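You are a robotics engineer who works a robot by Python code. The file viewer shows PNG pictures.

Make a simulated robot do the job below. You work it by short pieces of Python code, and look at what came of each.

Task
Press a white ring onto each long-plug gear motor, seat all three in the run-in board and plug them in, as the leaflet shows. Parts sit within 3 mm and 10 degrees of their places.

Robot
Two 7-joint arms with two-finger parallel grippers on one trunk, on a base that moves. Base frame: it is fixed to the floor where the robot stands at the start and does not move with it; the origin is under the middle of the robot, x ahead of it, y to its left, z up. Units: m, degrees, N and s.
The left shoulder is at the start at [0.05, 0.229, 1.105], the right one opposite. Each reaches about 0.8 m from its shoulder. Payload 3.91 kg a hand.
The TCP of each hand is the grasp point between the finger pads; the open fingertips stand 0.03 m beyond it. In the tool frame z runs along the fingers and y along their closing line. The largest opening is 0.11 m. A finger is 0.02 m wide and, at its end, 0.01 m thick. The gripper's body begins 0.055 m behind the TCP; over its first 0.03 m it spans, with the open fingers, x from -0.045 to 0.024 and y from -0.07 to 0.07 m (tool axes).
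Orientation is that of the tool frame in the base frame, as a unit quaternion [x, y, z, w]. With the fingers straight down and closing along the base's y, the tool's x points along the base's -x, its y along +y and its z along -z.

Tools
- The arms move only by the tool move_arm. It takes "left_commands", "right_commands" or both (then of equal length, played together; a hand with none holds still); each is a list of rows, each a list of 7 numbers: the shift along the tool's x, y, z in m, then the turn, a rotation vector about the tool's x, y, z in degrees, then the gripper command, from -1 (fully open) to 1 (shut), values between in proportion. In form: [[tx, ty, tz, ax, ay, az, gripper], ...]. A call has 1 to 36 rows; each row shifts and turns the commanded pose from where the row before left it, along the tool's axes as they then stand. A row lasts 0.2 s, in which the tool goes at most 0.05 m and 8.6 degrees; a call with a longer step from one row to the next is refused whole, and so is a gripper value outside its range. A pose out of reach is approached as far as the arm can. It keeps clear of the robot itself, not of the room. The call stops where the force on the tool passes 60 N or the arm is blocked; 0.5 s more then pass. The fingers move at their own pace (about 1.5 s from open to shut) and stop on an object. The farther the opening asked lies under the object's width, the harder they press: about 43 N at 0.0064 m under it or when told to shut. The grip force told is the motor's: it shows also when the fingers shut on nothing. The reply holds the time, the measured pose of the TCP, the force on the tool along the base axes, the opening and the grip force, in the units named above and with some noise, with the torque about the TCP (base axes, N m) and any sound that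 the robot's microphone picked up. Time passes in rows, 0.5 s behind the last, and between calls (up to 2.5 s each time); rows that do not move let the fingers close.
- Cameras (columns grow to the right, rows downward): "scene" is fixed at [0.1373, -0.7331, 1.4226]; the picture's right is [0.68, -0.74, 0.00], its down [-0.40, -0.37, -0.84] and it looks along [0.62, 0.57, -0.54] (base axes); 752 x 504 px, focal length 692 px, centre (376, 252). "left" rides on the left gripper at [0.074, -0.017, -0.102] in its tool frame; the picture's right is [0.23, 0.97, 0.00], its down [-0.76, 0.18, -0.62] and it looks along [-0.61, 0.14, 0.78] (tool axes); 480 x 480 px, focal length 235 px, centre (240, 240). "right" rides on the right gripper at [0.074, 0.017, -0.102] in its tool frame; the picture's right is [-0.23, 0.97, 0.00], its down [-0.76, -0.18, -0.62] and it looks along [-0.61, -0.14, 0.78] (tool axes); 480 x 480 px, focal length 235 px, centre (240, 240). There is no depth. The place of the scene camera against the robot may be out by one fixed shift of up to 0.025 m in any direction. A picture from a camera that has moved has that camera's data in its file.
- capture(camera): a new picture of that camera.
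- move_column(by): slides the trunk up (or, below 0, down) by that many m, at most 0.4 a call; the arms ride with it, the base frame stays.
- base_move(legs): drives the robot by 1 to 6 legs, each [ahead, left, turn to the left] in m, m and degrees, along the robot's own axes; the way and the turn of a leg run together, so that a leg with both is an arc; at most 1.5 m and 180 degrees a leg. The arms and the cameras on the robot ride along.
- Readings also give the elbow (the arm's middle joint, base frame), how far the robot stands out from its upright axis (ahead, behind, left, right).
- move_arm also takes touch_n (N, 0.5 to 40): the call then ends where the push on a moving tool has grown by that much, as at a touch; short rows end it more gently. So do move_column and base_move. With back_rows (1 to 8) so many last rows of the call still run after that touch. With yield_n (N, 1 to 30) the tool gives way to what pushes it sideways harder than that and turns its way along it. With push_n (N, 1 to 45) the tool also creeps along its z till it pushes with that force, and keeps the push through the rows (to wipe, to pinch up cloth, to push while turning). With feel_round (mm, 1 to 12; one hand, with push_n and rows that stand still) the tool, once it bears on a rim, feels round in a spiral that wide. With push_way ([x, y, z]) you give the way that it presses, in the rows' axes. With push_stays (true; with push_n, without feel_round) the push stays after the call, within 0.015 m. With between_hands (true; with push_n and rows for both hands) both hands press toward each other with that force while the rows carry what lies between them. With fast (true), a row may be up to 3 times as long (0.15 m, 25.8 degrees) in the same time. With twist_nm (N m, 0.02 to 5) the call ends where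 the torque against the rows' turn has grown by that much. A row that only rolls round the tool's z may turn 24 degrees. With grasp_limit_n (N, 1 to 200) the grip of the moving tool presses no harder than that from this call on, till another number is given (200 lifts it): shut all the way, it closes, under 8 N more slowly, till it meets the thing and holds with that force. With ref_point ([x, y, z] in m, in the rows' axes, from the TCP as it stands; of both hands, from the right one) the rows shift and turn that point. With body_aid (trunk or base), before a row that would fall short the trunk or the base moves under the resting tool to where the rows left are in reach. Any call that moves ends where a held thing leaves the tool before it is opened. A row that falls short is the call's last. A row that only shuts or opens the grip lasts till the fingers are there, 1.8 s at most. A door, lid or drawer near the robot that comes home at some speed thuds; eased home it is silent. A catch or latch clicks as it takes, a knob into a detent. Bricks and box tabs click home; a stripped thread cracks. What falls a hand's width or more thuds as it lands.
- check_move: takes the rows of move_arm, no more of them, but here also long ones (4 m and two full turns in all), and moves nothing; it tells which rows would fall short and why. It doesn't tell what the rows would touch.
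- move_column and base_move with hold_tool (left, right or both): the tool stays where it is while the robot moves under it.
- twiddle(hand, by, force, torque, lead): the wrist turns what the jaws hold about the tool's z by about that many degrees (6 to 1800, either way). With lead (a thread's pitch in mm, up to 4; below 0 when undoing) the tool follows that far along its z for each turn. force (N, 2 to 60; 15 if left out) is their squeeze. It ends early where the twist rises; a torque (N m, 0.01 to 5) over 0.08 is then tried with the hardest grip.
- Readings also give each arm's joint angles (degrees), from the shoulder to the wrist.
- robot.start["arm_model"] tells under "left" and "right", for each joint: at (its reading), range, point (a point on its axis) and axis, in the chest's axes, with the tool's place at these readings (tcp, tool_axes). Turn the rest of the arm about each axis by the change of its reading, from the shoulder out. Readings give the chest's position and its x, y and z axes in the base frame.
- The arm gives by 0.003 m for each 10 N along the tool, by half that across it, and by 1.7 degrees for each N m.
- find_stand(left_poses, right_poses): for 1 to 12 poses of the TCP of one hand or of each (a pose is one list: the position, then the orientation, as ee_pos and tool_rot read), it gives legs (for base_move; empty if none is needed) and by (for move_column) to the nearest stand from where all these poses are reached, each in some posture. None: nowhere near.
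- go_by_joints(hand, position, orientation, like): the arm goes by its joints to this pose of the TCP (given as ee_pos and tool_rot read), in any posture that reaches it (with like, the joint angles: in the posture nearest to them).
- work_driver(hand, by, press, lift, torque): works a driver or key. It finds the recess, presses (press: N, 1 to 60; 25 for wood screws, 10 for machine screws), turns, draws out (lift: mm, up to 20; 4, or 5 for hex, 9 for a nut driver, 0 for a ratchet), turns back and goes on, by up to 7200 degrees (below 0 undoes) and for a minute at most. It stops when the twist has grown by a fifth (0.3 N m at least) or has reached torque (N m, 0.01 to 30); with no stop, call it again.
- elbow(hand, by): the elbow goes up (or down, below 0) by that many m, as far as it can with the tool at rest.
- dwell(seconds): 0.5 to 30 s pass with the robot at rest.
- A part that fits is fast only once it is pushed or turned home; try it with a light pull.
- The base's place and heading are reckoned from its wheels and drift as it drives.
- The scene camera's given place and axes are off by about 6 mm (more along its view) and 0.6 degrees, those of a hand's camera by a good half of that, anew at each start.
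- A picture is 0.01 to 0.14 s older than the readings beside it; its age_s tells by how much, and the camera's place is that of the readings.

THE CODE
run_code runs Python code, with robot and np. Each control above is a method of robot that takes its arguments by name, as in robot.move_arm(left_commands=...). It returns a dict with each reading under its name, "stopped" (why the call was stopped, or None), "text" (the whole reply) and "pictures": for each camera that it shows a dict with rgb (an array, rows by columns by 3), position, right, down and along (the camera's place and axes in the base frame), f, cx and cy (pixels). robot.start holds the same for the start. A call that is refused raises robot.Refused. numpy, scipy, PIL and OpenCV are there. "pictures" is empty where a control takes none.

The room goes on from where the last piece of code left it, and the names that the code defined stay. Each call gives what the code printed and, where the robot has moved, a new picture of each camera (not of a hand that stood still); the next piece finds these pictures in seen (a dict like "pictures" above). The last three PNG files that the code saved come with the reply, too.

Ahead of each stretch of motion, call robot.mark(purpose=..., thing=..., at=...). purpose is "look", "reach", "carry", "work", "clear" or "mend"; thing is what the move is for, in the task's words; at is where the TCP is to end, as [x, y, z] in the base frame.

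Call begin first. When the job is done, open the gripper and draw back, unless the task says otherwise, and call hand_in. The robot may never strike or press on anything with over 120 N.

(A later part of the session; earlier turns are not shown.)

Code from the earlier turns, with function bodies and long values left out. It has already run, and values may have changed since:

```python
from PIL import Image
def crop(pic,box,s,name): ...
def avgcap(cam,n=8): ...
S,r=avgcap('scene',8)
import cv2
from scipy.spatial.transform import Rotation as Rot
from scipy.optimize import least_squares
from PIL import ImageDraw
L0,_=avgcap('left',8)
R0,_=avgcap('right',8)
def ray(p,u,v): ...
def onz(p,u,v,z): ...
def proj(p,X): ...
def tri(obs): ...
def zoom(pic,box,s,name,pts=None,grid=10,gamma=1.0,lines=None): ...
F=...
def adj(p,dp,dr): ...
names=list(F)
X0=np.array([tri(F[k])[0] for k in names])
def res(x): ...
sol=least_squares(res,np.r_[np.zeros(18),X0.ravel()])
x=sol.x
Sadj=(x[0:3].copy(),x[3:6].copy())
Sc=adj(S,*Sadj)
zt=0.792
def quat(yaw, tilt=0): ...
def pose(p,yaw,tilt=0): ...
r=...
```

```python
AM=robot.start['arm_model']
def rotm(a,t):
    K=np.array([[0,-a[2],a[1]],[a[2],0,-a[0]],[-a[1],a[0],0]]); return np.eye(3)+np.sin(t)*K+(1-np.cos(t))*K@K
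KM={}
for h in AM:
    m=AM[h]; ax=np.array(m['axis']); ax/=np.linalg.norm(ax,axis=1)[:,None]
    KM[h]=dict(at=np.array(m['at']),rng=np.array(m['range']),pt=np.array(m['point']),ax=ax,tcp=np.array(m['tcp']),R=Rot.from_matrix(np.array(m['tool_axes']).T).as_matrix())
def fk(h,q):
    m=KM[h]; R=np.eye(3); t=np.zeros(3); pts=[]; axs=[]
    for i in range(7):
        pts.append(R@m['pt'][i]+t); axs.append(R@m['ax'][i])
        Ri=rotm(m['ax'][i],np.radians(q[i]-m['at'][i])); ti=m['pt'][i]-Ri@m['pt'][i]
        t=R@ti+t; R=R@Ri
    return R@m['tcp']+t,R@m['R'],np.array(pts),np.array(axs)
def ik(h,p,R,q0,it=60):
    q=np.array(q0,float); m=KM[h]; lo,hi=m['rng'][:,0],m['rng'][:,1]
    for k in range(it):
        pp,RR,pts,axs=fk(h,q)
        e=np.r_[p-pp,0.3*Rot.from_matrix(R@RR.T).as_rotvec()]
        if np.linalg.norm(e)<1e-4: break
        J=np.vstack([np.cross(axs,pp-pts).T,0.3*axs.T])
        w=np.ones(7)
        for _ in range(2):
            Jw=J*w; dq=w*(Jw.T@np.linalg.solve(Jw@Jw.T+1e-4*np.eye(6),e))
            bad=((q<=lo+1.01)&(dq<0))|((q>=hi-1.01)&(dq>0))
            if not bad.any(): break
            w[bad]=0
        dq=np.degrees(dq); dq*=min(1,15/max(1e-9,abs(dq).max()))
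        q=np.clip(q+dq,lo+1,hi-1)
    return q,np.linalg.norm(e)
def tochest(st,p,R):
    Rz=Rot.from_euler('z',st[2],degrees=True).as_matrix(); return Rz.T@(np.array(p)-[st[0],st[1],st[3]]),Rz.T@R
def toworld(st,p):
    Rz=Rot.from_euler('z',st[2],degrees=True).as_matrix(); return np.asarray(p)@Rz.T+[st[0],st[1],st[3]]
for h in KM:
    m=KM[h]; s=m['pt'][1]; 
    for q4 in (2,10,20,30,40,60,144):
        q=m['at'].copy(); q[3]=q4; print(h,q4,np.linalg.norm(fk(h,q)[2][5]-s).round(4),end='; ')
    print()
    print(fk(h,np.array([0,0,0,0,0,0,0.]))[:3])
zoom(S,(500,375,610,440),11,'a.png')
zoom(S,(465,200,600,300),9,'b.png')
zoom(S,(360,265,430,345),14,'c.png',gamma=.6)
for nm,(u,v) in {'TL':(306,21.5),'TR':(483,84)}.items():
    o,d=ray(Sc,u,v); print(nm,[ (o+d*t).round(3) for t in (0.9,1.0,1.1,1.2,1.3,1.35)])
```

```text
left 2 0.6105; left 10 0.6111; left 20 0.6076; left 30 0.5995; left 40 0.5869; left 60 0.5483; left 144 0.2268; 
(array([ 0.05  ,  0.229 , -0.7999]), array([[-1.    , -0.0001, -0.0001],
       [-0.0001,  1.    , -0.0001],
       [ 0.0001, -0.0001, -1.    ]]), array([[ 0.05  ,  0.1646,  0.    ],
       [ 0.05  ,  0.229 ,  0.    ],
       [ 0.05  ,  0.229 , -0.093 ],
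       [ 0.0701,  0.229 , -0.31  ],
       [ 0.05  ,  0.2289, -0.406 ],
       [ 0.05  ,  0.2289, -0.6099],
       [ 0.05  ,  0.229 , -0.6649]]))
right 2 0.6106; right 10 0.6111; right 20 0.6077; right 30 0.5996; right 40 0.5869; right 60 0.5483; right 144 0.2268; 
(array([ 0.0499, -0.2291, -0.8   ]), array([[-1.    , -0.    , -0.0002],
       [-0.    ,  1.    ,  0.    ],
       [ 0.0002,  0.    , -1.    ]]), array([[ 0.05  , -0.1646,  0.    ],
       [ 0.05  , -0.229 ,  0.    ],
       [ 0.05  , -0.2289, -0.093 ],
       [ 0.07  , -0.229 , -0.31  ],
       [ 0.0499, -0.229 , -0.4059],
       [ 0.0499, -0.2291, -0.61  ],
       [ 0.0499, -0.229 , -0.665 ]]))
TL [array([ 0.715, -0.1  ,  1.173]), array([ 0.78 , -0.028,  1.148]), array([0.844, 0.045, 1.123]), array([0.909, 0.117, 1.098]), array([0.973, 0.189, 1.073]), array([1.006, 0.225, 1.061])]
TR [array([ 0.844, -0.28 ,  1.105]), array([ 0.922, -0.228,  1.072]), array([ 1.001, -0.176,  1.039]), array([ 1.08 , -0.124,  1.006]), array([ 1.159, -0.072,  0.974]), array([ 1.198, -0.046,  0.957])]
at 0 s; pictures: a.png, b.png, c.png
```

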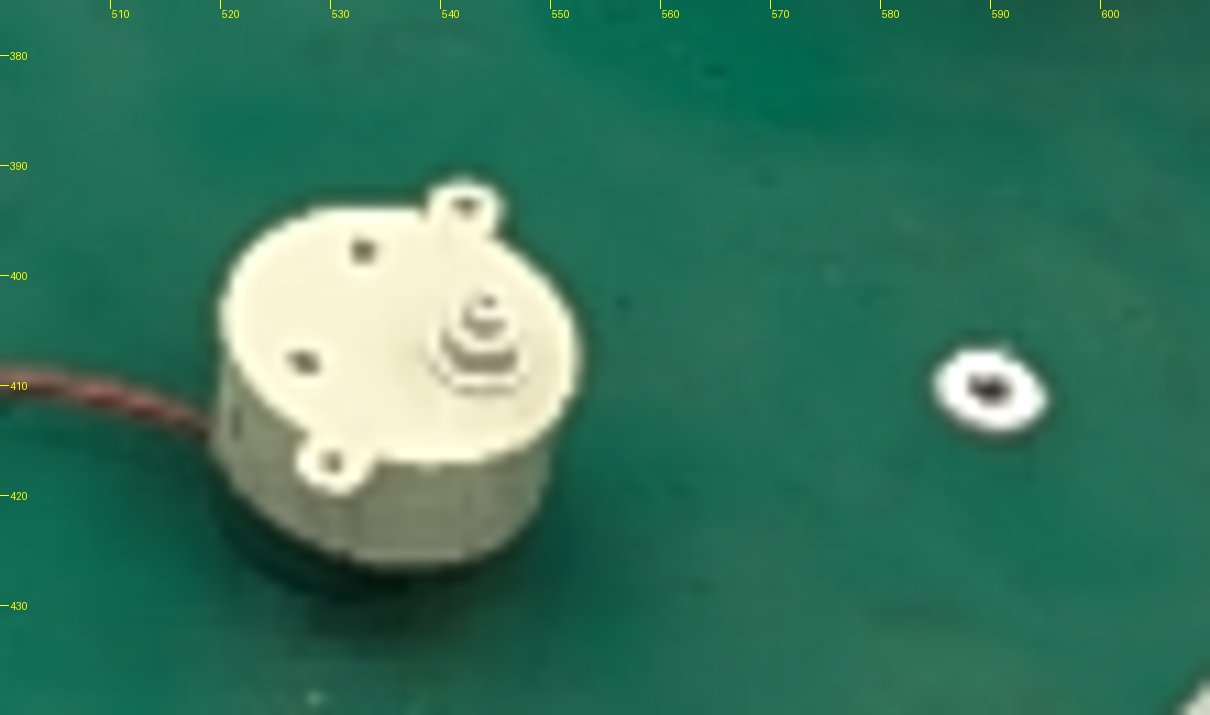

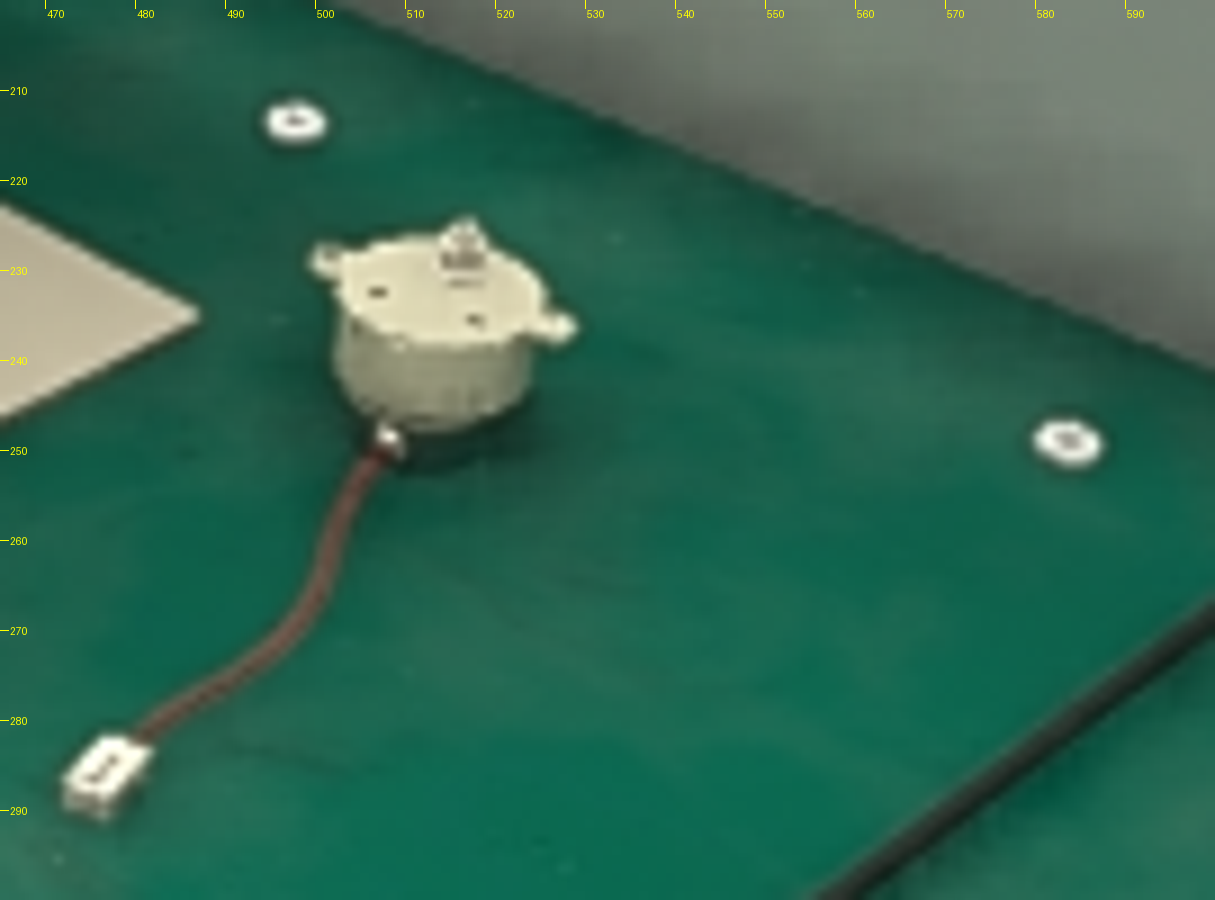

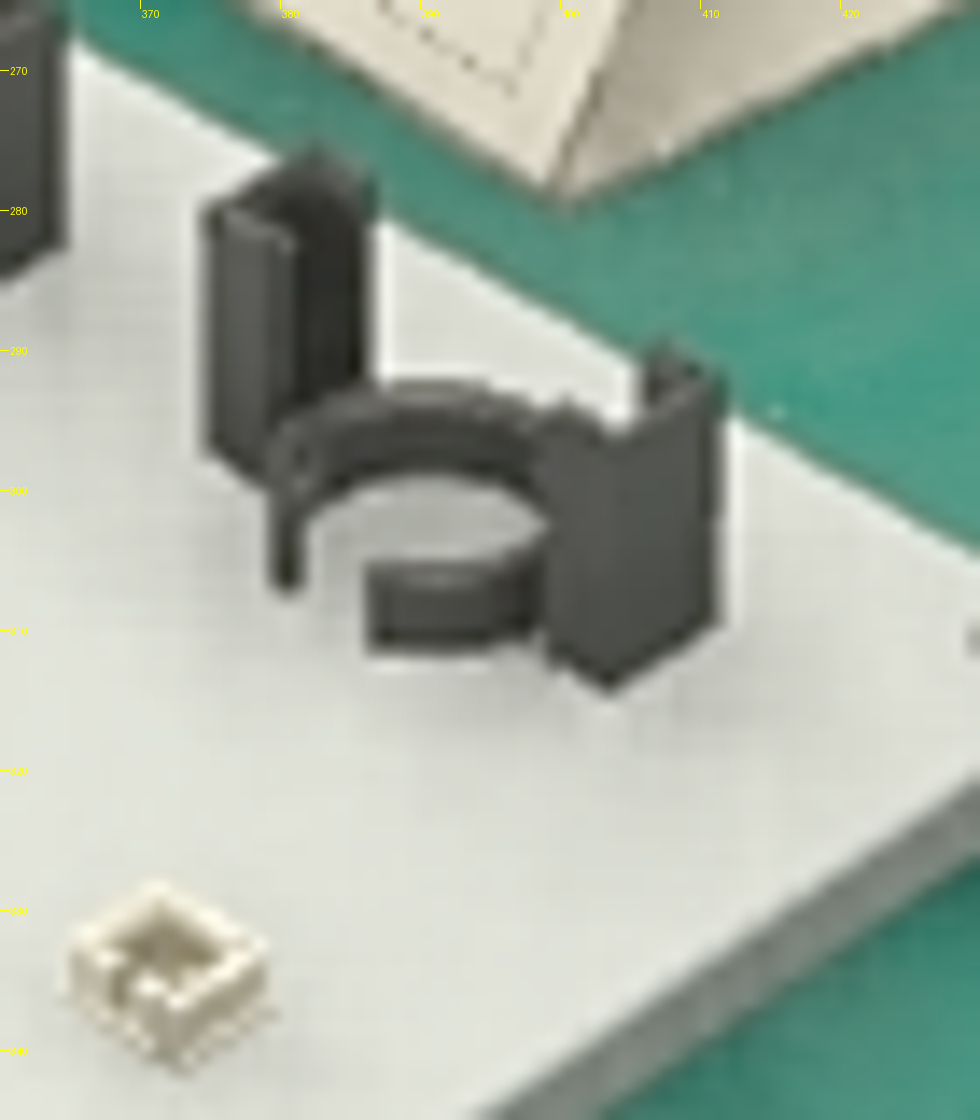

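```python
LOG=[]   # stored views
def note_state(r):
    global last
    last=r
def show(r,keys=None):
    print('t',r['time_s'],'stopped',r['stopped'])
    for h in ('left','right'):
        if h+'_ee_pos' in r and (keys is None or h in keys):
            e=(Rot.from_quat(r[h+'_tool_rot'])*Rot.from_quat([0,1,0,0]).inv()).as_euler('ZYX',degrees=True)
            print(h,np.array(r[h+'_ee_pos']),'ypr',e.round(2),'F',r[h+'_force'],'M',r[h+'_moment'],'w',r[h+'_gripper_width'],'gf',r[h+'_grip_force'],'q',r[h+'_joint angles'],'elb',r[h+'_elbow'])
    for l in r['text'].split('\n'):
        k=l.split(':')[0]
        if not any(k.startswith(a) for a in('left_','right_','time_s','trunk travel','stands out','chest','robot x')): print('  |',l)
robot.mark(purpose='reach',thing='long-plug gear motors',at=[0.643,-0.417,1.139])
r=robot.base_move(legs=[[0.25,-0.14,0]]); last=r
print(r['text'])
```

```text
time_s: 2.3
left_ee_pos: [0.772, -0.0359, 1.1241]
left_tool_rot: [-0.003, 1.0, 0.0, 0.0]
left_force: [-0.3, 0.2, 0.4]
left_moment: [0.02, 0.0, -0.01]
left_gripper_width: 0.1101
left_grip_force: 0.0
left_joint angles: [110.6, 18.4, -83.7, 67.0, -76.4, 109.0, -128.1]
left_elbow: [0.5797, 0.1711, 1.213]
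right_ee_pos: [0.6466, -0.4107, 1.1403]
right_tool_rot: [-0.002, 1.0, 0.001, -0.001]
right_force: [0.2, 0.5, 0.0]
right_moment: [0.01, -0.01, -0.01]
right_gripper_width: 0.1099
right_grip_force: 0.1
right_joint angles: [-18.7, 135.6, 37.1, 102.7, -46.2, 89.6, -144.9]
right_elbow: [0.3956, -0.5754, 1.3149]
trunk travel left (down, up): [-0.325, 0.178]
robot x, y, heading: [0.2546, -0.1402, 0.3]
stands out: [0.568, 0.295, 0.374, 0.512]
chest position: [0.2532, -0.1362, 1.1048]
chest axes: [[1.0, 0.0047, -0.0002], [-0.0047, 1.0, 0.0002], [0.0002, -0.0002, 1.0]]
at 2 s; pictures: scene, right, left
```

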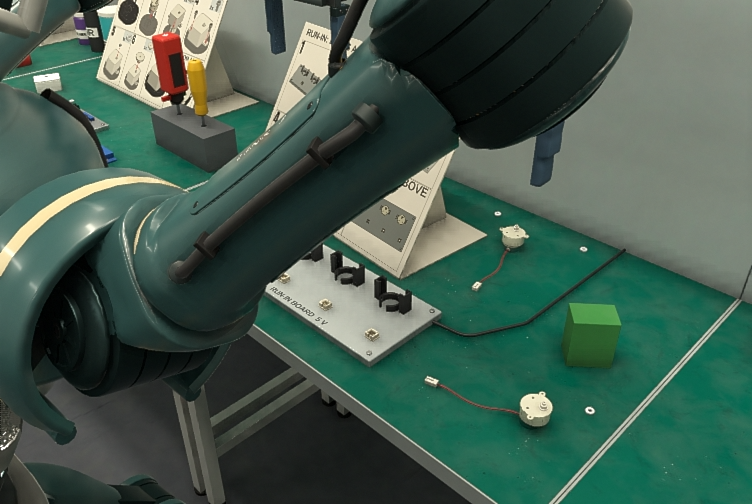

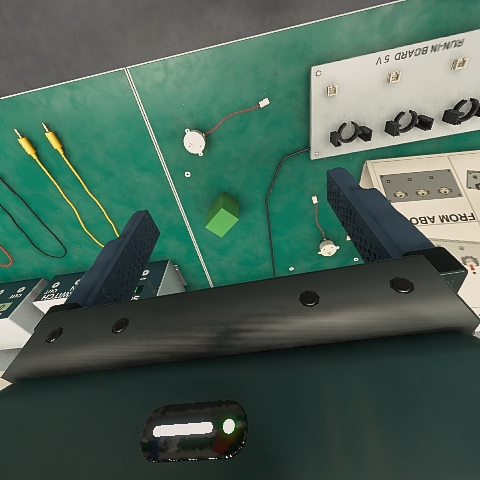

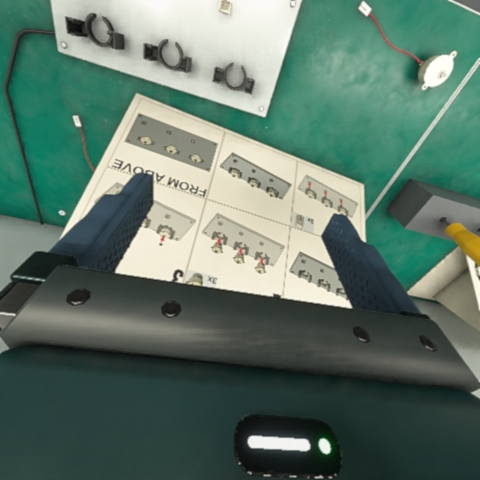

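```python
def view(h,n=6):
    ims=[];ps=[];Rs=[];p=None
    for i in range(n):
        r=robot.capture(camera=h); p=r['pictures'][h]; ims.append(np.asarray(p['rgb']).astype(float))
        ps.append(p['position']); Rs.append(np.array([p['right'],p['down'],p['along']]).T)
    p=dict(p); p['rgb']=np.mean(ims,0); p['position']=np.mean(ps,0)
    R=Rot.from_matrix(np.array(Rs)).mean().as_matrix(); p['right'],p['down'],p['along']=R.T; p['hand']=h
    p['sd']=np.std(ps,0)
    return p
L1=view('left');R1=view('right');S1=view('scene',3)
print(robot.capture(camera='left').keys())
for p in(L1,R1): print(p['position'],p['sd'],p['along'])
zoom(L1,(40,0,320,130),4.5,'a.png',gamma=1.0)
im=Image.fromarray(L1['rgb'].astype('uint8')).crop((80,90,380,310)).resize((1200,880),Image.BICUBIC).rotate(180); im.save('b.png')
zoom(S1,(0,0,376,504),2,'c.png',grid=20,gamma=.6)
```

```text
dict_keys(['stopped', 'text', 'taken', 'pictures'])
[ 0.6959 -0.0542  1.2267] [0. 0. 0.] [ 0.6074  0.1461 -0.7809]
[ 0.5719 -0.3957  1.2395] [0. 0. 0.] [ 0.6076 -0.1387 -0.7821]
at 2 s; pictures: a.png, b.png, c.png
```

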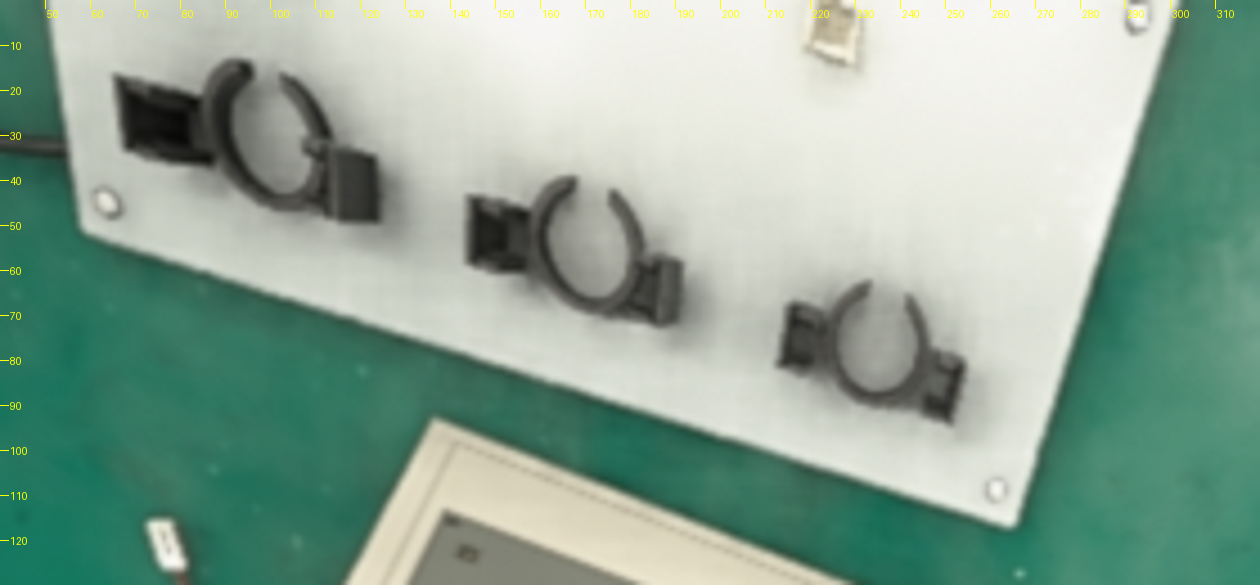

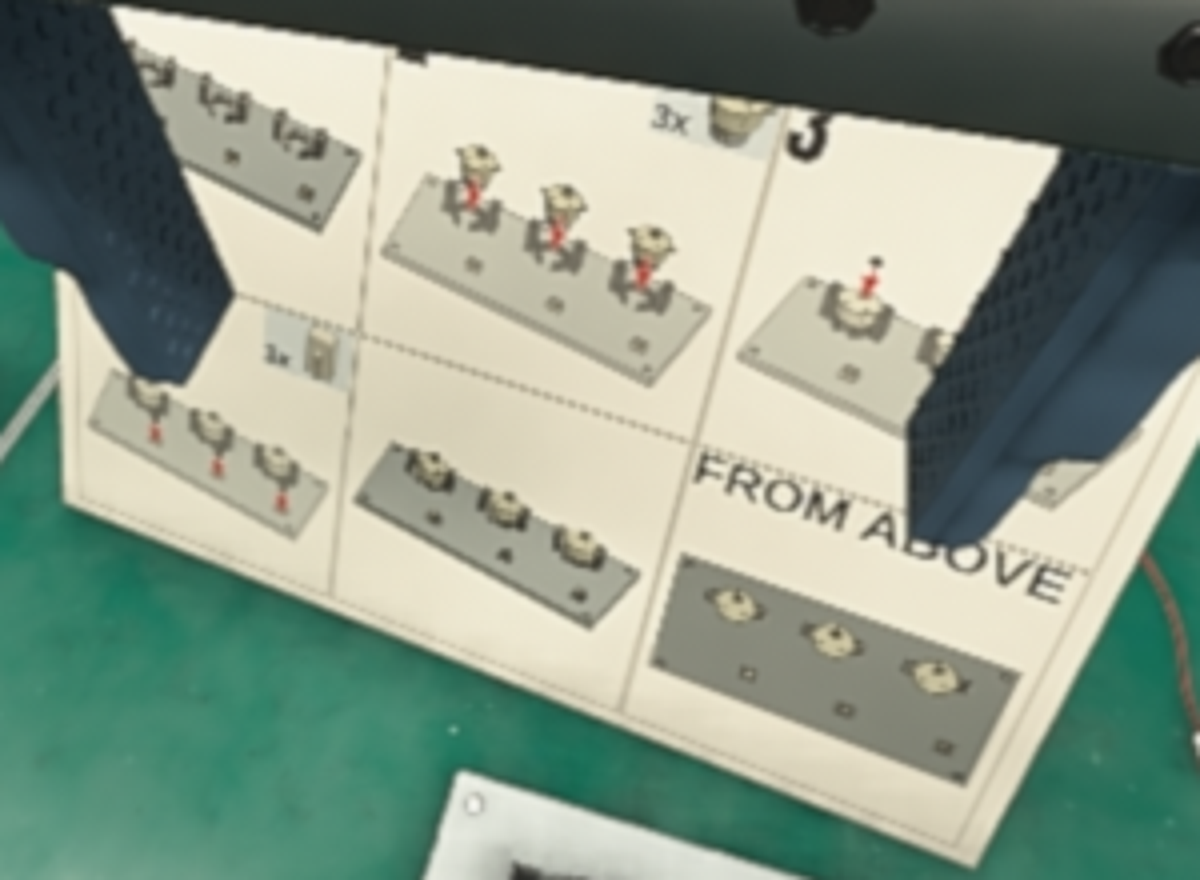

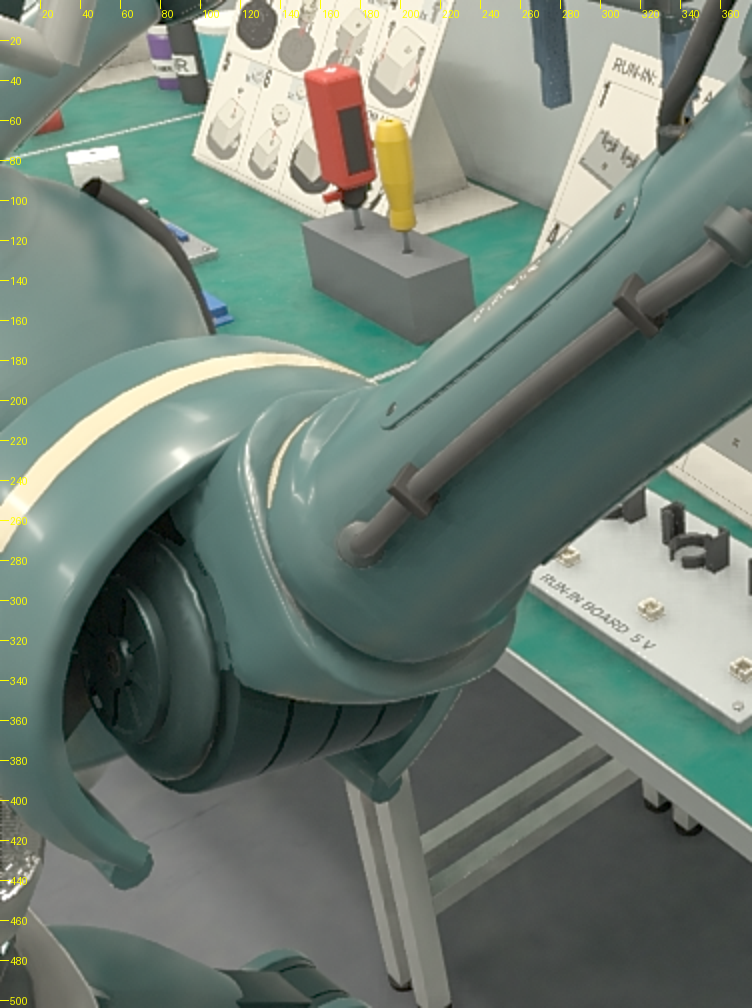

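```python
def ortho(pic,c,half,z,ppm=8,yaw=0,gamma=1.0,grid=10,pts=None,lines=None,lo=0,hi=255):
    # plan view: up = +x (turned by yaw), left = +y ; half in mm (hx,hy)
    hx,hy=half if hasattr(half,'__len__') else (half,half)
    H,W=int(2*hx*ppm),int(2*hy*ppm)
    a=(hx-(np.arange(H)+.5)/ppm)/1000; b=(hy-(np.arange(W)+.5)/ppm)/1000
    A,B=np.meshgrid(a,b,indexing='ij'); cs,sn=np.cos(np.radians(yaw)),np.sin(np.radians(yaw))
    X=np.stack([c[0]+cs*A-sn*B,c[1]+sn*A+cs*B,np.full_like(A,z)],-1)
    uv=(proj(pic,X)-.5).astype('float32')
    im=cv2.remap(np.asarray(pic['rgb']).astype('float32'),uv[...,0],uv[...,1],cv2.INTER_CUBIC)
    im=255*np.clip((im-lo)/(hi-lo),0,1)**gamma
    im=Image.fromarray(im.astype('uint8')); d=ImageDraw.Draw(im)
    if grid:
        for g in range(-int(hy//grid)*grid,int(hy)+1,grid):
            x=(hy-g)*ppm; d.line([(x,0),(x,8)],fill=(255,255,0)); d.text((x+2,8),str(g),fill=(255,255,0))
        for g in range(-int(hx//grid)*grid,int(hx)+1,grid):
            y=(hx-g)*ppm; d.line([(0,y),(8,y)],fill=(255,255,0)); d.text((10,y-5),str(g),fill=(255,255,0))
        d.line([(W/2-6,H/2),(W/2+6,H/2)],fill=(255,0,0)); d.line([(W/2,H/2-6),(W/2,H/2+6)],fill=(255,0,0))
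    def pp(P):
        dx,dy=P[0]-c[0],P[1]-c[1]; return ((hy-1000*(-sn*dx+cs*dy))*ppm,(hx-1000*(cs*dx+sn*dy))*ppm)
    if lines is not None:
        for ln in lines:
            d.line([pp(onz(pic,*proj(pic,P),z)) for P in ln],fill=(255,0,255))
    return im
def tile(ims,name,cols=None):
    cols=cols or len(ims); w=max(i.width for i in ims); h=max(i.height for i in ims); rows=(len(ims)+cols-1)//cols
    T=Image.new('RGB',(cols*(w+4),rows*(h+4)))
    for k,i in enumerate(ims): T.paste(i,((k%cols)*(w+4),(k//cols)*(h+4)))
    T.save(name)
zoom(R1,(300,20,480,170),7,'a.png')
zoom(R1,(170,90,360,280),6,'b.png')
zoom(L1,(350,0,480,100),8,'c.png')
for u,v,z in[(20,440,.8),(20,440,.9),(20,440,.7),(40,480,.7),(40,480,.6),(150,480,.2),(150,480,.3),(150,480,.1),(105,150,1.1),(105,150,1.15)]: print(u,v,z,onz(Sc,u,v,z))
```

```text
20 440 0.8 [ 0.2601 -0.0946  0.8   ]
20 440 0.9 [ 0.239 -0.204  0.9  ]
20 440 0.7 [0.2811 0.0147 0.7   ]
40 480 0.7 [ 0.2695 -0.0666  0.7   ]
40 480 0.6 [0.2888 0.0311 0.6   ]
150 480 0.2 [0.5233 0.2514 0.2   ]
150 480 0.3 [0.4908 0.168  0.3   ]
150 480 0.1 [0.5558 0.3349 0.1   ]
105 150 1.1 [ 0.4269 -0.1045  1.1   ]
105 150 1.15 [ 0.3779 -0.2124  1.15  ]
at 2 s; pictures: a.png, b.png, c.png
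```

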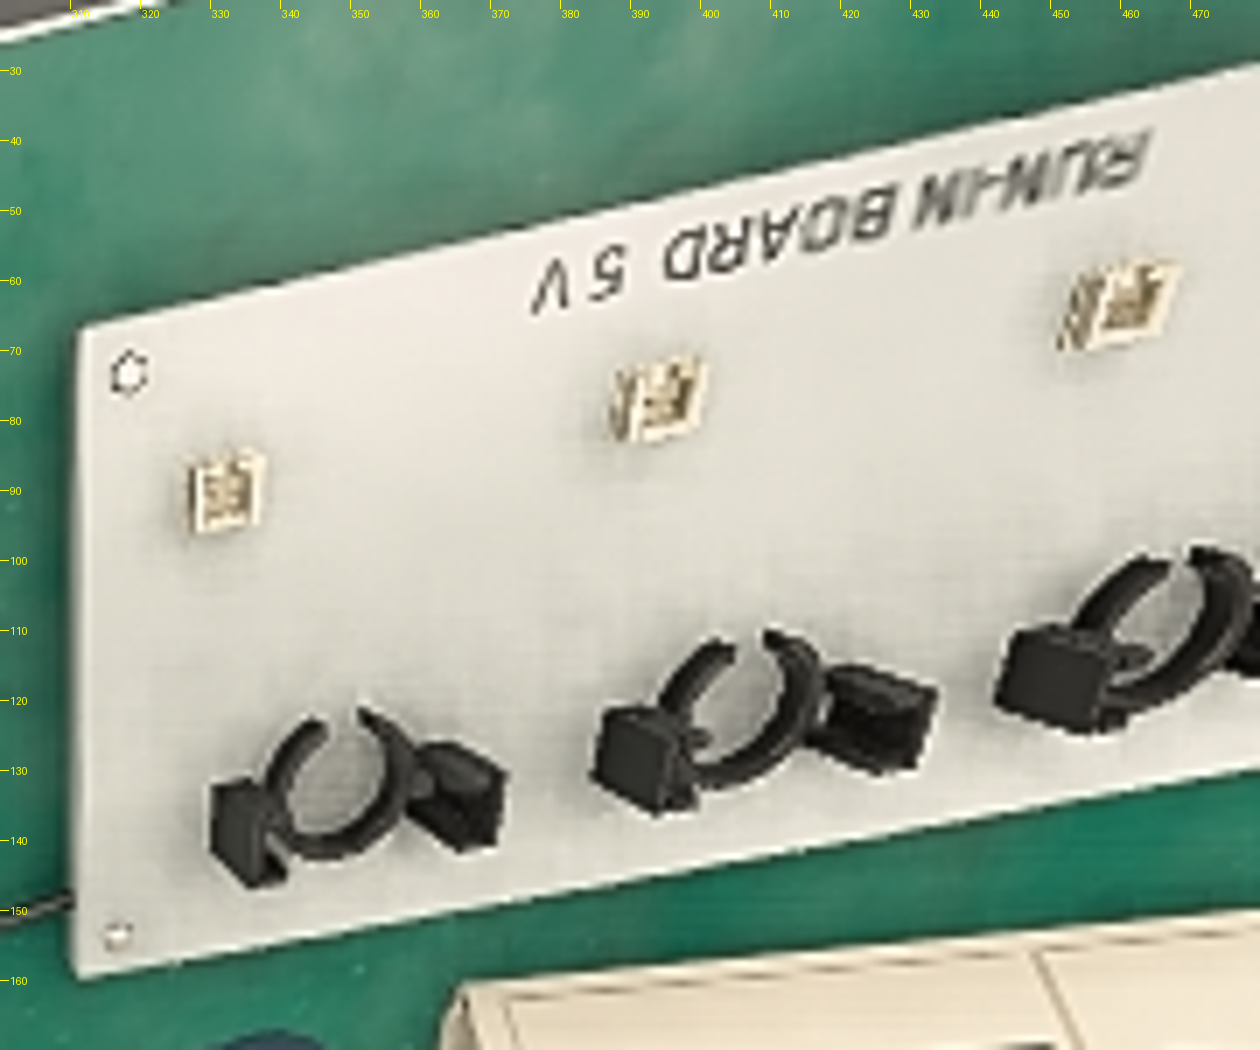

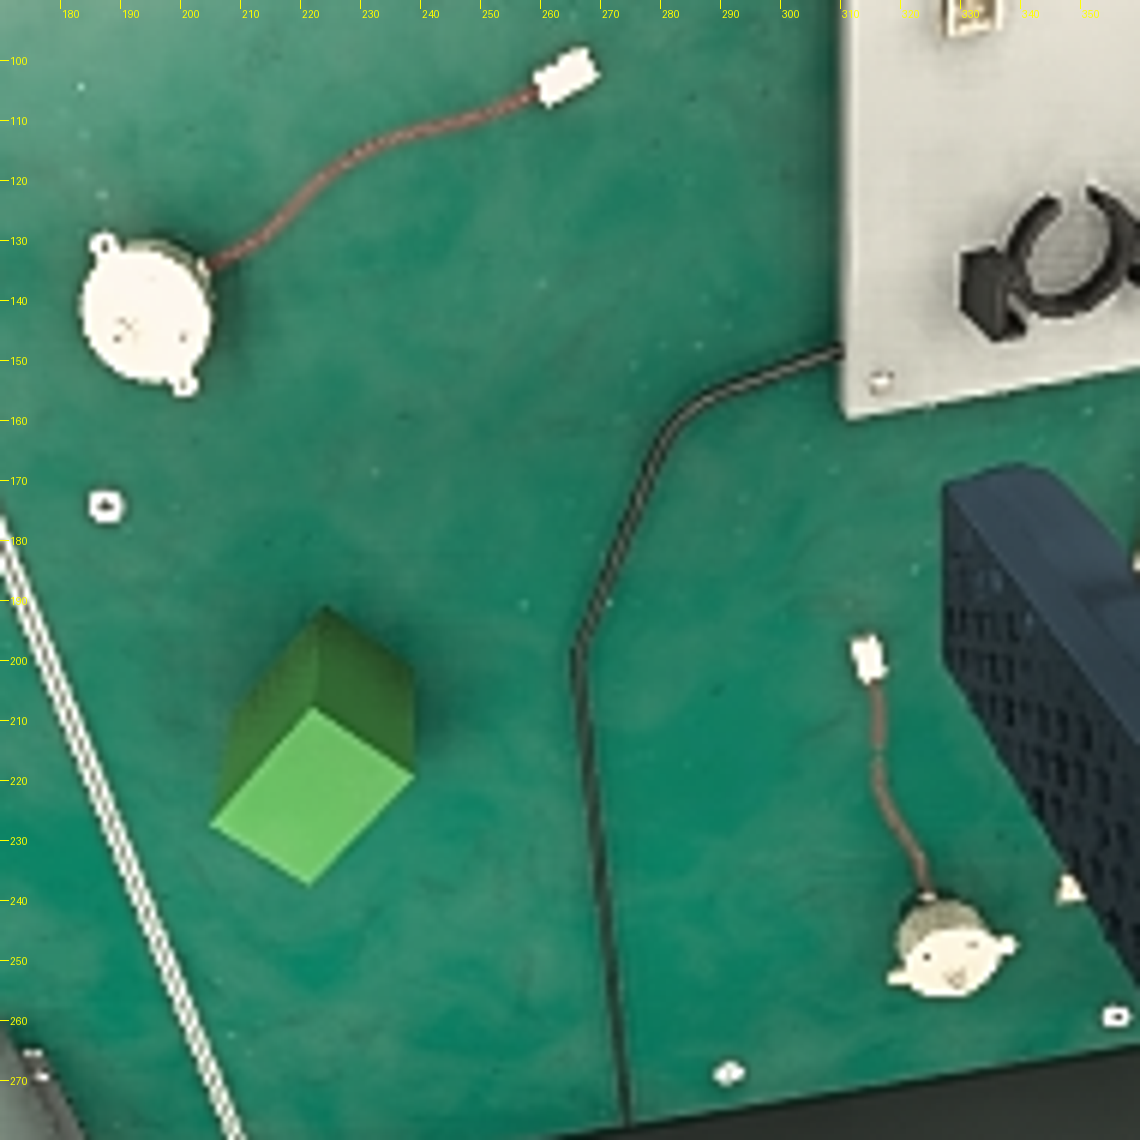

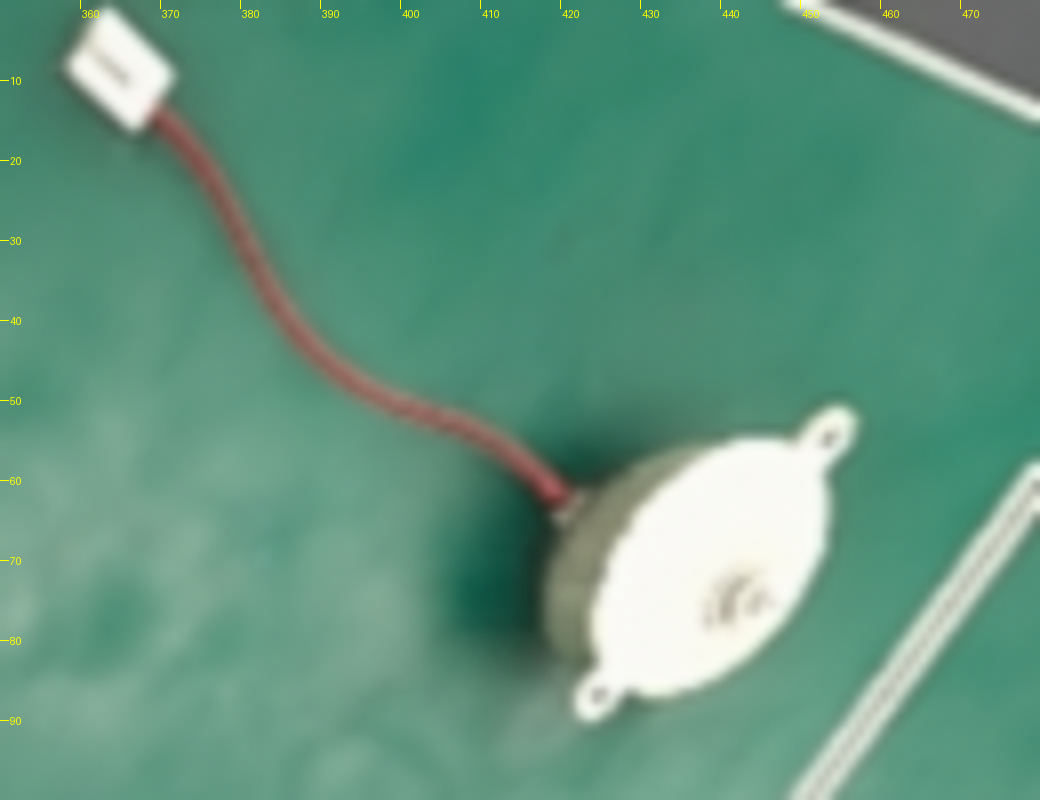

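```python
L0['hand']='left';R0['hand']='right';S['hand']='scene'
V={'S':(S,None),'L0':(L0,0),'R0':(R0,0),'L1':(L1,1),'R1':(R1,1)}
OB={'FL':{'S':(229,265.6),'L0':(180,167.5),'R0':(399.25,201)},
'FR':{'S':(369,360.6),'R0':(255.25,223),'R1':(311.1,66.9)},
'BR':{'S':(441.6,311.4),'L0':(17,195.75),'R0':(263.75,267.75),'R1':(311,160),'L1':(58,51.6)},
'BL':{'L0':(173.5,228.5),'L1':(266,117.6)},
'sFL':{'S':(237.4,264.8),'L0':(173.5,171.75),'L1':(292.9,3.3)},
'sFR':{'S':(369,353),'R0':(260.5,227.25),'R1':(318.4,73.3)},
'sBR':{'S':(432,310.8),'R0':(267.25,265),'R1':(317,153.6),'L1':(63.8,44.9)},
'sBL':{'L0':(168.25,224.25),'L1':(261.3,108.7)},
'sockL':{'S':(284,275.6),'L0':(126.75,173.75),'R1':(461.4,62.9)},
'sockM':{'S':(325.4,302.6),'L0':(72.75,161.5),'R0':(310.75,229),'R1':(395,76.9)},
'sockR':{'S':(372,332.7),'L0':(15,147.5),'R0':(270.75,235),'R1':(332.7,90.3)},
'plugL':{'S':(191.7,251.8),'L0':(225.4,171.5),'R0':(442.3,186.8),'L1':(365,8.75)},
'plugFR':{'S':(431.75,381.5),'R0':(226.3,238.7),'R1':(264.5,102.7)},
'plugBR':{'S':(476.8,286),'L0':(36,230.2),'R1':(314.7,199.7),'L1':(76.9,121.1)},
'ringF':{'S':(590,410.3),'R0':(176.4,274.3),'R1':(187.7,174.3)},
'ringB1':{'S':(497.8,213.4),'R1':(356,259.3)},
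'ringB2':{'S':(583.7,248.9),'R1':(291.5,268.8),'L1':(62.3,212.5)},
'earL1':{'S':(152.7,206.7),'L0':(290.75,199.25),'L1':(453.6,54.75)},
'earL2':{'S':(176.3,200.5),'L0':(278,216),'L1':(424.9,86.9)},
'earF1':{'S':(530.2,417.0),'R1':(187.3,130.8)},
'earF2':{'S':(542.3,393.7),'R1':(200.5,154.2)},
'earB1':{'S':(527,236),'R1':(319.5,252.8)},
'earB2':{'S':(501.6,228.4),'R1':(337.8,247.3)},
'g1':{'S':(573.25,323.25),'R1':(222.2,207.8)},'g2':{'S':(569.5,303.25),'R1':(239,219.5)},'g3':{'S':(615,305.25),'R1':(221.3,237.7)},'g4':{'S':(621,325),'R1':(204.8,227.3)},
}
def camadj(p,m):
    # mount error in the camera's own axes
    R=np.array([p['right'],p['down'],p['along']]).T; R=Rot.from_matrix(R).as_matrix()
    q=dict(p); q['position']=np.array(p['position'])+R@m[:3]
    R2=R@Rot.from_rotvec(m[3:6]).as_matrix(); q['right'],q['down'],q['along']=R2.T
    return q
def standadj(p,o,c=(0.25,-0.14,0)):
    R=Rot.from_euler('z',o[2]).as_matrix(); q=dict(p); c=np.array(c)
    q['position']=R@(np.array(p['position'])-c)+c+[o[0],o[1],0]
    for k in('right','down','along'): q[k]=R@np.array(p[k])
    return q
def BA(cur,levels=(),verbose=True,extra=None):
    names=[k for k in OB if len(OB[k])>=2]; vn=list(V); stands=sorted({V[k][1] for k in vn if V[k][1] not in(None,cur)})
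    X0=np.array([PT[k] if k in PT else tri([(V[v][0] if v!='S' else Sc,*uv) for v,uv in OB[k].items()])[0] for k in names])
    n0=18+3*len(stands); n1=n0+6*len(vn)
    def cams(x):
        M={'scene':x[0:6],'left':x[6:12],'right':x[12:18]}; C={}
        for i,k in enumerate(vn):
            p,s=V[k]; q=camadj(p,M[p['hand']]+(x[n0+6*i:n0+6*i+6] if p['hand']!='scene' else 0))
            if s in stands: j=18+3*stands.index(s); q=standadj(q,x[j:j+3])
            C[k]=q
        return M,C
    def res(x):
        M,C=cams(x); X=x[n1:].reshape(-1,3); r=[]
        D=dict(zip(names,X))
        for v in vn:
            ks=[k for k in names if v in OB[k]]
            if ks: r+=list(((proj(C[v],np.array([D[k] for k in ks]))-np.array([OB[k][v][:2] for k in ks]))/0.35).ravel())
        r+=list(x[0:3]/0.018)+list(x[3:6]/np.radians(.5))+list(x[6:9]/.0025)+list(x[9:12]/np.radians(.3))+list(x[12:15]/.0025)+list(x[15:18]/np.radians(.3))
        r+=list((x[18:n0].reshape(-1,3)/[.005,.005,.01]).ravel())
        r+=list((x[n0:n1].reshape(-1,6)/[.0004,.0004,.0004,.0012,.0012,.0012]).ravel())
        for g in levels:
            z=np.array([D[k][2] for k in g if k in D]); r+=list((z-z.mean())/0.0003)
        if extra: r+=list(extra(D,M))
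        return np.array(r)
    sol=least_squares(res,np.r_[np.zeros(n1),X0.ravel()],loss='soft_l1',x_scale=0.001); x=sol.x
    M,C=cams(x); PT.update(dict(zip(names,x[n1:].reshape(-1,3)))); MOUNT.update(M); CAM.update(C)
    if verbose:
        print('cost',sol.cost,'n',len(sol.fun)); print({k:(v[:3]*1000).round(1).tolist()+np.degrees(v[3:]).round(2).tolist() for k,v in M.items()},x[18:n0])
    return x
PT={};MOUNT={};CAM={}
LEV=[('FL','FR','BR','BL'),('sFL','sFR','sBR','sBL'),('sockL','sockM','sockR'),('plugL','plugFR','plugBR'),('ringF','ringB1','ringB2'),('earL1','earL2','earF1','earF2','earB1','earB2'),('g1','g2','g3','g4')]
BA(1,LEV)
for k in PT: print(k,PT[k],max(np.abs(proj(CAM[v],PT[k])-OB[k][v]).max() for v in OB[k]).round(1))
for m in 'LFB':
    a,b=PT['ear%s1'%m],PT['ear%s2'%m]; print(m,(a+b)/2,np.linalg.norm(a-b),np.degrees(np.arctan2(*(b-a)[[1,0]])))
for a,b in[('FL','FR'),('BL','BR'),('FL','BL'),('FR','BR'),('sockL','sockR'),('sFL','sFR'),('sBL','sBR')]:
    d=PT[b]-PT[a]; print(a,b,np.linalg.norm(d),np.degrees(np.arctan2(d[1],d[0])))
```

```text
cost 26.361814359772424 n 232
{'scene': [6.2, 22.8, 5.1, -0.42, 0.1, 0.22], 'left': [-0.4, -1.6, 0.9, -0.01, -0.05, 0.03], 'right': [0.7, 1.5, -1.5, 0.13, 0.04, -0.03]} [-0.0054 -0.0007 -0.0033]
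FL [0.6246 0.0093 0.8073] 0.5
FR [ 0.6115 -0.2941  0.8074] 0.6
BR [ 0.7532 -0.2999  0.8075] 0.4
BL [0.7654 0.0053 0.8074] 0.1
sFL [ 0.6333 -0.0008  0.8088] 0.2
sFR [ 0.6218 -0.2845  0.8088] 0.5
sBR [ 0.7435 -0.2896  0.8089] 0.3
sBL [ 0.7549 -0.0059  0.8088] 0.1
sockL [ 0.6552 -0.0828  0.8147] 0.8
sockM [ 0.6515 -0.174   0.8147] 0.8
sockR [ 0.648  -0.265   0.8146] 0.7
plugL [0.6151 0.0929 0.8003] 0.3
plugFR [ 0.6428 -0.3702  0.8002] 0.6
plugBR [ 0.8436 -0.295   0.8003] 0.3
ringF [ 0.7319 -0.5368  0.7978] 0.2
ringB1 [ 1.0455 -0.1952  0.7978] 0.1
ringB2 [ 1.0427 -0.3608  0.7978] 0.2
earL1 [0.6318 0.2238 0.825 ] 0.3
earL2 [0.6717 0.2123 0.8251] 0.4
earF1 [ 0.6509 -0.5019  0.8251] 0.2
earF2 [ 0.6917 -0.4929  0.825 ] 0.1
earB1 [ 0.9756 -0.2939  0.825 ] 0.2
earB2 [ 0.9679 -0.2517  0.8251] 0.2
g1 [ 0.7816 -0.4759  0.866 ] 0.3
g2 [ 0.8141 -0.4523  0.8659] 0.2
g3 [ 0.8488 -0.4968  0.866 ] 0.1
g4 [ 0.8168 -0.5206  0.8661] 0.3
L [0.6518 0.218  0.8251] 0.04160953552812289 -16.07199915878919
F [ 0.6713 -0.4974  0.825 ] 0.04186339461254924 12.447432962594595
B [ 0.9718 -0.2728  0.8251] 0.042844822090767884 100.44525304405248
FL FR 0.3036868953319046 -92.46109166760384
BL BR 0.30543730886494896 -92.3010141419573
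FL BL 0.1409336102804088 -1.5936594861754725
FR BR 0.14177132365897388 -2.305757830062331
sockL sockR 0.18233066131923656 -92.2715211276449
sFL sFR 0.2839015065130093 -92.33901677952078
sBL sBR 0.284001456588571 -92.31512784356894
at 2 s; pictures: none, as the robot has not moved
```

```python
from scipy.interpolate import PchipInterpolator
RD=Rot.from_quat([0,1,0,0])
def Rof(a): # yaw, tilt (about tool y), roll (about tool x)
    return Rot.from_euler('z',a[0],degrees=True)*RD*Rot.from_euler('y',a[1],degrees=True)*Rot.from_euler('x',a[2],degrees=True)
def angs(R,near=0):
    e=(RD.inv()*R).as_euler('ZYX',degrees=True); y=-e[0]; y+=360*np.round((near-y)/360); return np.array([y,e[1],e[2]])
assert np.allclose(angs(Rof([30,20,5])),[30,20,5])
CMD={h:np.r_[last[h+'_ee_pos'],angs(Rot.from_quat(last[h+'_tool_rot']))] for h in('left','right')}
GR={'left':-1.,'right':-1.}
def gw(w): return 1-2*w/0.11
def meas(h,r=None):
    r=r or last; return np.r_[r[h+'_ee_pos'],angs(Rot.from_quat(r[h+'_tool_rot']),CMD[h][3])]
def P6(w): w=list(w); return np.array(w+[0]*(6-len(w)),float)
def path(h,wps,n=None,vmax=0.04,wmax=8.0,start=None):
    W=np.array([CMD[h] if start is None else start]+[P6(w) for w in wps])
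    d=np.array([max(np.linalg.norm(b[:3]-a[:3])/vmax,np.linalg.norm(b[3:]-a[3:])/wmax,1e-3) for a,b in zip(W[:-1],W[1:])])
    s=np.r_[0,np.cumsum(d)]
    f=PchipInterpolator(s,W,axis=0) if len(W)>2 else (lambda t: W[0]+np.outer(np.asarray(t)/s[-1],W[1]-W[0]))
    tt=np.linspace(0,s[-1],600); Q=f(tt); dq=np.diff(Q,axis=0)
    c=np.r_[0,np.cumsum(np.maximum(np.maximum(np.linalg.norm(dq[:,:3],axis=1)/vmax,np.linalg.norm(dq[:,3:],axis=1)/wmax),1e-9))]
    def prof(n):
        k=np.arange(n)+.5; v=np.minimum(1,np.minimum(k,n-k)/2.2); return np.cumsum(v)/v.sum(),v.sum()
    if n is None:
        n=1
        while prof(n)[1]<c[-1] and n<200: n+=1
    return f(np.interp(prof(n)[0]*c[-1],c,tt))
def torows(h,Q,g=None,start=None):
    a=CMD[h] if start is None else start; rows=[]
    g=GR[h] if g is None else g; g=np.broadcast_to(g,(len(Q),))
    for b,gi in zip(Q,g):
        Ra,Rb=Rof(a[3:]),Rof(b[3:])
        rows.append([float(v) for v in np.r_[Ra.inv().apply(b[:3]-a[:3]),(Ra.inv()*Rb).as_rotvec(degrees=True),gi]]); a=b
    return rows
HIST=[]
def run(plans,check=False,quiet=False,**kw):
    # plans: {hand:(Q,g)}
    global last
    args={h+'_commands':torows(h,Q,g) for h,(Q,g) in plans.items()}
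    if check:
        r=robot.check_move(**args); print(r['text']); return r
    r=robot.move_arm(**args,**kw); last=r; HIST.append(r)
    for h,(Q,g) in plans.items():
        CMD[h]=np.array(Q[-1]); GR[h]=args[h+'_commands'][-1][6]
        if not quiet: print(h,'rows',len(Q),'meas-cmd',((meas(h)-CMD[h])*[1e3,1e3,1e3,1,1,1]).round(2))
        if r['stopped']: CMD[h]=meas(h)
    if not quiet: show(r,list(plans))
    return r
def both(wl,wr,**kw):
    n=max(len(path('left',wl,**kw)),len(path('right',wr,**kw)))
    return path('left',wl,n=n,**kw),path('right',wr,n=n,**kw)
def simik(h,Q,st=None,q0=None,every=3):
    st=st or [last['chest position'][0],last['chest position'][1],np.degrees(np.arctan2(last['chest axes'][0][1],last['chest axes'][0][0])),last['chest position'][2]]
    q=last[h+'_joint angles'] if q0 is None else q0
    for i,w in enumerate(Q):
        q,e=ik(h,*tochest(st,w[:3],Rof(w[3:]).as_matrix()),q)
        if i%every==0 or i==len(Q)-1 or e>1e-3: print(i,w.round(3),q.round(0),round(e,4),toworld(st,fk(h,q)[2][3]).round(3))
    return q
QL,QR=both([[0.652,0.218,0.91,164]],[[0.671,-0.4974,0.91,-167.6]])
print(len(QL))
run({'left':(QL,gw(.065)),'right':(QR,gw(.065))},check=True)
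simik('left',QL,every=5);simik('right',QR,every=5)
```

```text
24
every row is in reach
0 [ 0.771 -0.033  1.122  2.049  0.     0.   ] [ 110.   19.  -84.   68.  -76.  109. -126.] 0.0 [0.582 0.177 1.211]
5 [ 0.745  0.021  1.076 37.166  0.     0.   ] [108.  33. -87.  85. -76. 104. -89.] 0.0 [0.559 0.245 1.19 ]
10 [ 0.718  0.079  1.027 74.671  0.     0.   ] [106.  46. -91.  98. -77.  99. -53.] 0.0 [0.522 0.303 1.168]
15 [  0.69    0.138   0.978 112.176   0.      0.   ] [104.  58. -96. 107. -81.  94. -20.] 0.0 [0.476 0.347 1.145]
20 [  0.662   0.196   0.929 149.68    0.      0.   ] [ 100.   70. -100.  112.  -87.   89.   11.] 0.0 [0.424 0.378 1.124]
23 [  0.652   0.218   0.91  164.      0.      0.   ] [  99.   74. -101.  113.  -89.   87.   22.] 0.0 [0.404 0.386 1.117]
0 [ 0.647 -0.412  1.138 -1.519  0.113 -0.114] [ -19.  136.   37.  103.  -46.   89. -143.] 0.0 [ 0.393 -0.573  1.318]
5 [  0.652  -0.43    1.088 -37.532   0.089  -0.089] [ -17.  136.   26.  107.  -47.   79. -111.] 0.0 [ 0.39  -0.572  1.32 ]
10 [  0.658  -0.45    1.036 -75.993   0.062  -0.063] [-18. 140.  15. 110. -47.  68. -78.] 0.0 [ 0.397 -0.561  1.327]
15 [   0.663   -0.47     0.983 -114.454    0.036   -0.036] [-22. 145.   5. 111. -43.  55. -46.] 0.0 [ 0.419 -0.541  1.334]
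20 [   0.669   -0.49     0.93  -152.915    0.01    -0.01 ] [-29. 146.   0. 109. -43.  46. -11.] 0.0 [ 0.449 -0.537  1.319]
23 [   0.671   -0.497    0.91  -167.6      0.       0.   ] [-33. 146.  -1. 108. -43.  43.   2.] 0.0 [ 0.46  -0.538  1.311]
at 2 s; pictures: scene
```

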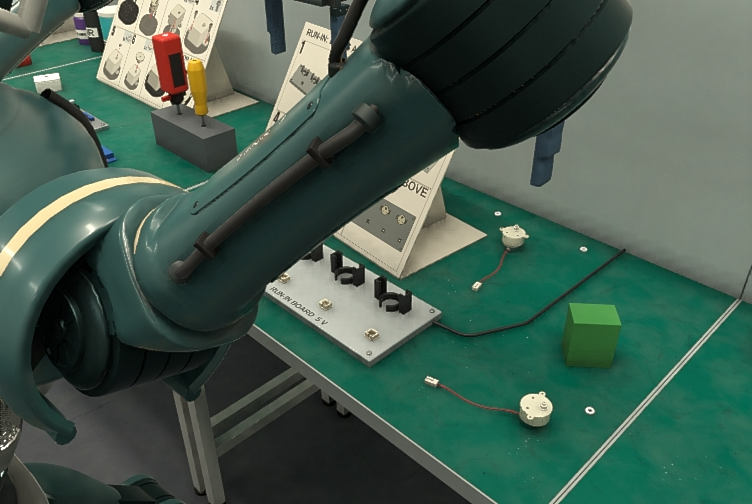

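```python
robot.mark(purpose='reach',thing='long-plug gear motors',at=[0.652,0.218,0.885])
QL,QR=both([[0.652,0.218,0.885,164]],[[0.671,-0.4974,0.885,-167.6]])
r=run({'left':(QL,gw(.06)),'right':(QR,gw(.06))})
L2=view('left');R2=view('right')
def tcp_from_cam(p,r,h):
    Rc=np.array([p['right'],p['down'],p['along']]).T; Rt=Rot.from_quat(r[h+'_tool_rot']).as_matrix()
    return Rt.T@(p['position']-r[h+'_ee_pos']),Rt.T@Rc
for h in('left','right'):
    print(h,tcp_from_cam(robot.start['pictures'][h],robot.start,h)[0],tcp_from_cam({'left':L2,'right':R2}[h],r,h))
```

```text
left rows 24 meas-cmd [ 0.4  -1.2  -1.8  -0.21  0.02 -0.11]
right rows 24 meas-cmd [ 2.3  -1.9  -0.3   0.23 -0.01 -0.11]
t 7.5 stopped None
left [0.6524 0.2168 0.8832] ypr [163.79   0.02   0.11] F [0.3, 0.6, 0.2] M [-0.04, 0.01, -0.03] w 0.0596 gf 0.0 q [104.0, 72.9, -112.2, 111.9, -89.3, 80.2, 21.8] elb [0.4031, 0.3837, 1.1251]
right [ 0.6733 -0.4993  0.8847] ypr [-167.37   -0.01    0.11] F [-0.6, -0.1, 0.0] M [0.0, 0.01, 0.03] w 0.0596 gf 0.0 q [-38.7, 133.9, 10.1, 107.3, -61.5, 49.1, 13.6] elb [0.4565, -0.5856, 1.2634]
  | left joints allow a turn about the tool's z of: [190.0, -150.0]
  | right joints allow a turn about the tool's z of: [170.0, -190.0]
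left [ 0.0749 -0.0144 -0.1015] (array([ 0.0731, -0.0191, -0.1007]), array([[ 0.2303, -0.7611, -0.6063],
       [ 0.9731,  0.179 ,  0.1449],
       [-0.0018, -0.6234,  0.7819]]))
right [ 0.0736  0.0178 -0.1013] (array([ 0.0726,  0.0173, -0.0999]), array([[-0.2296, -0.7614, -0.6063],
       [ 0.9733, -0.1799, -0.1426],
       [-0.0005, -0.6228,  0.7824]]))
at 7 s; pictures: scene, right, left
```

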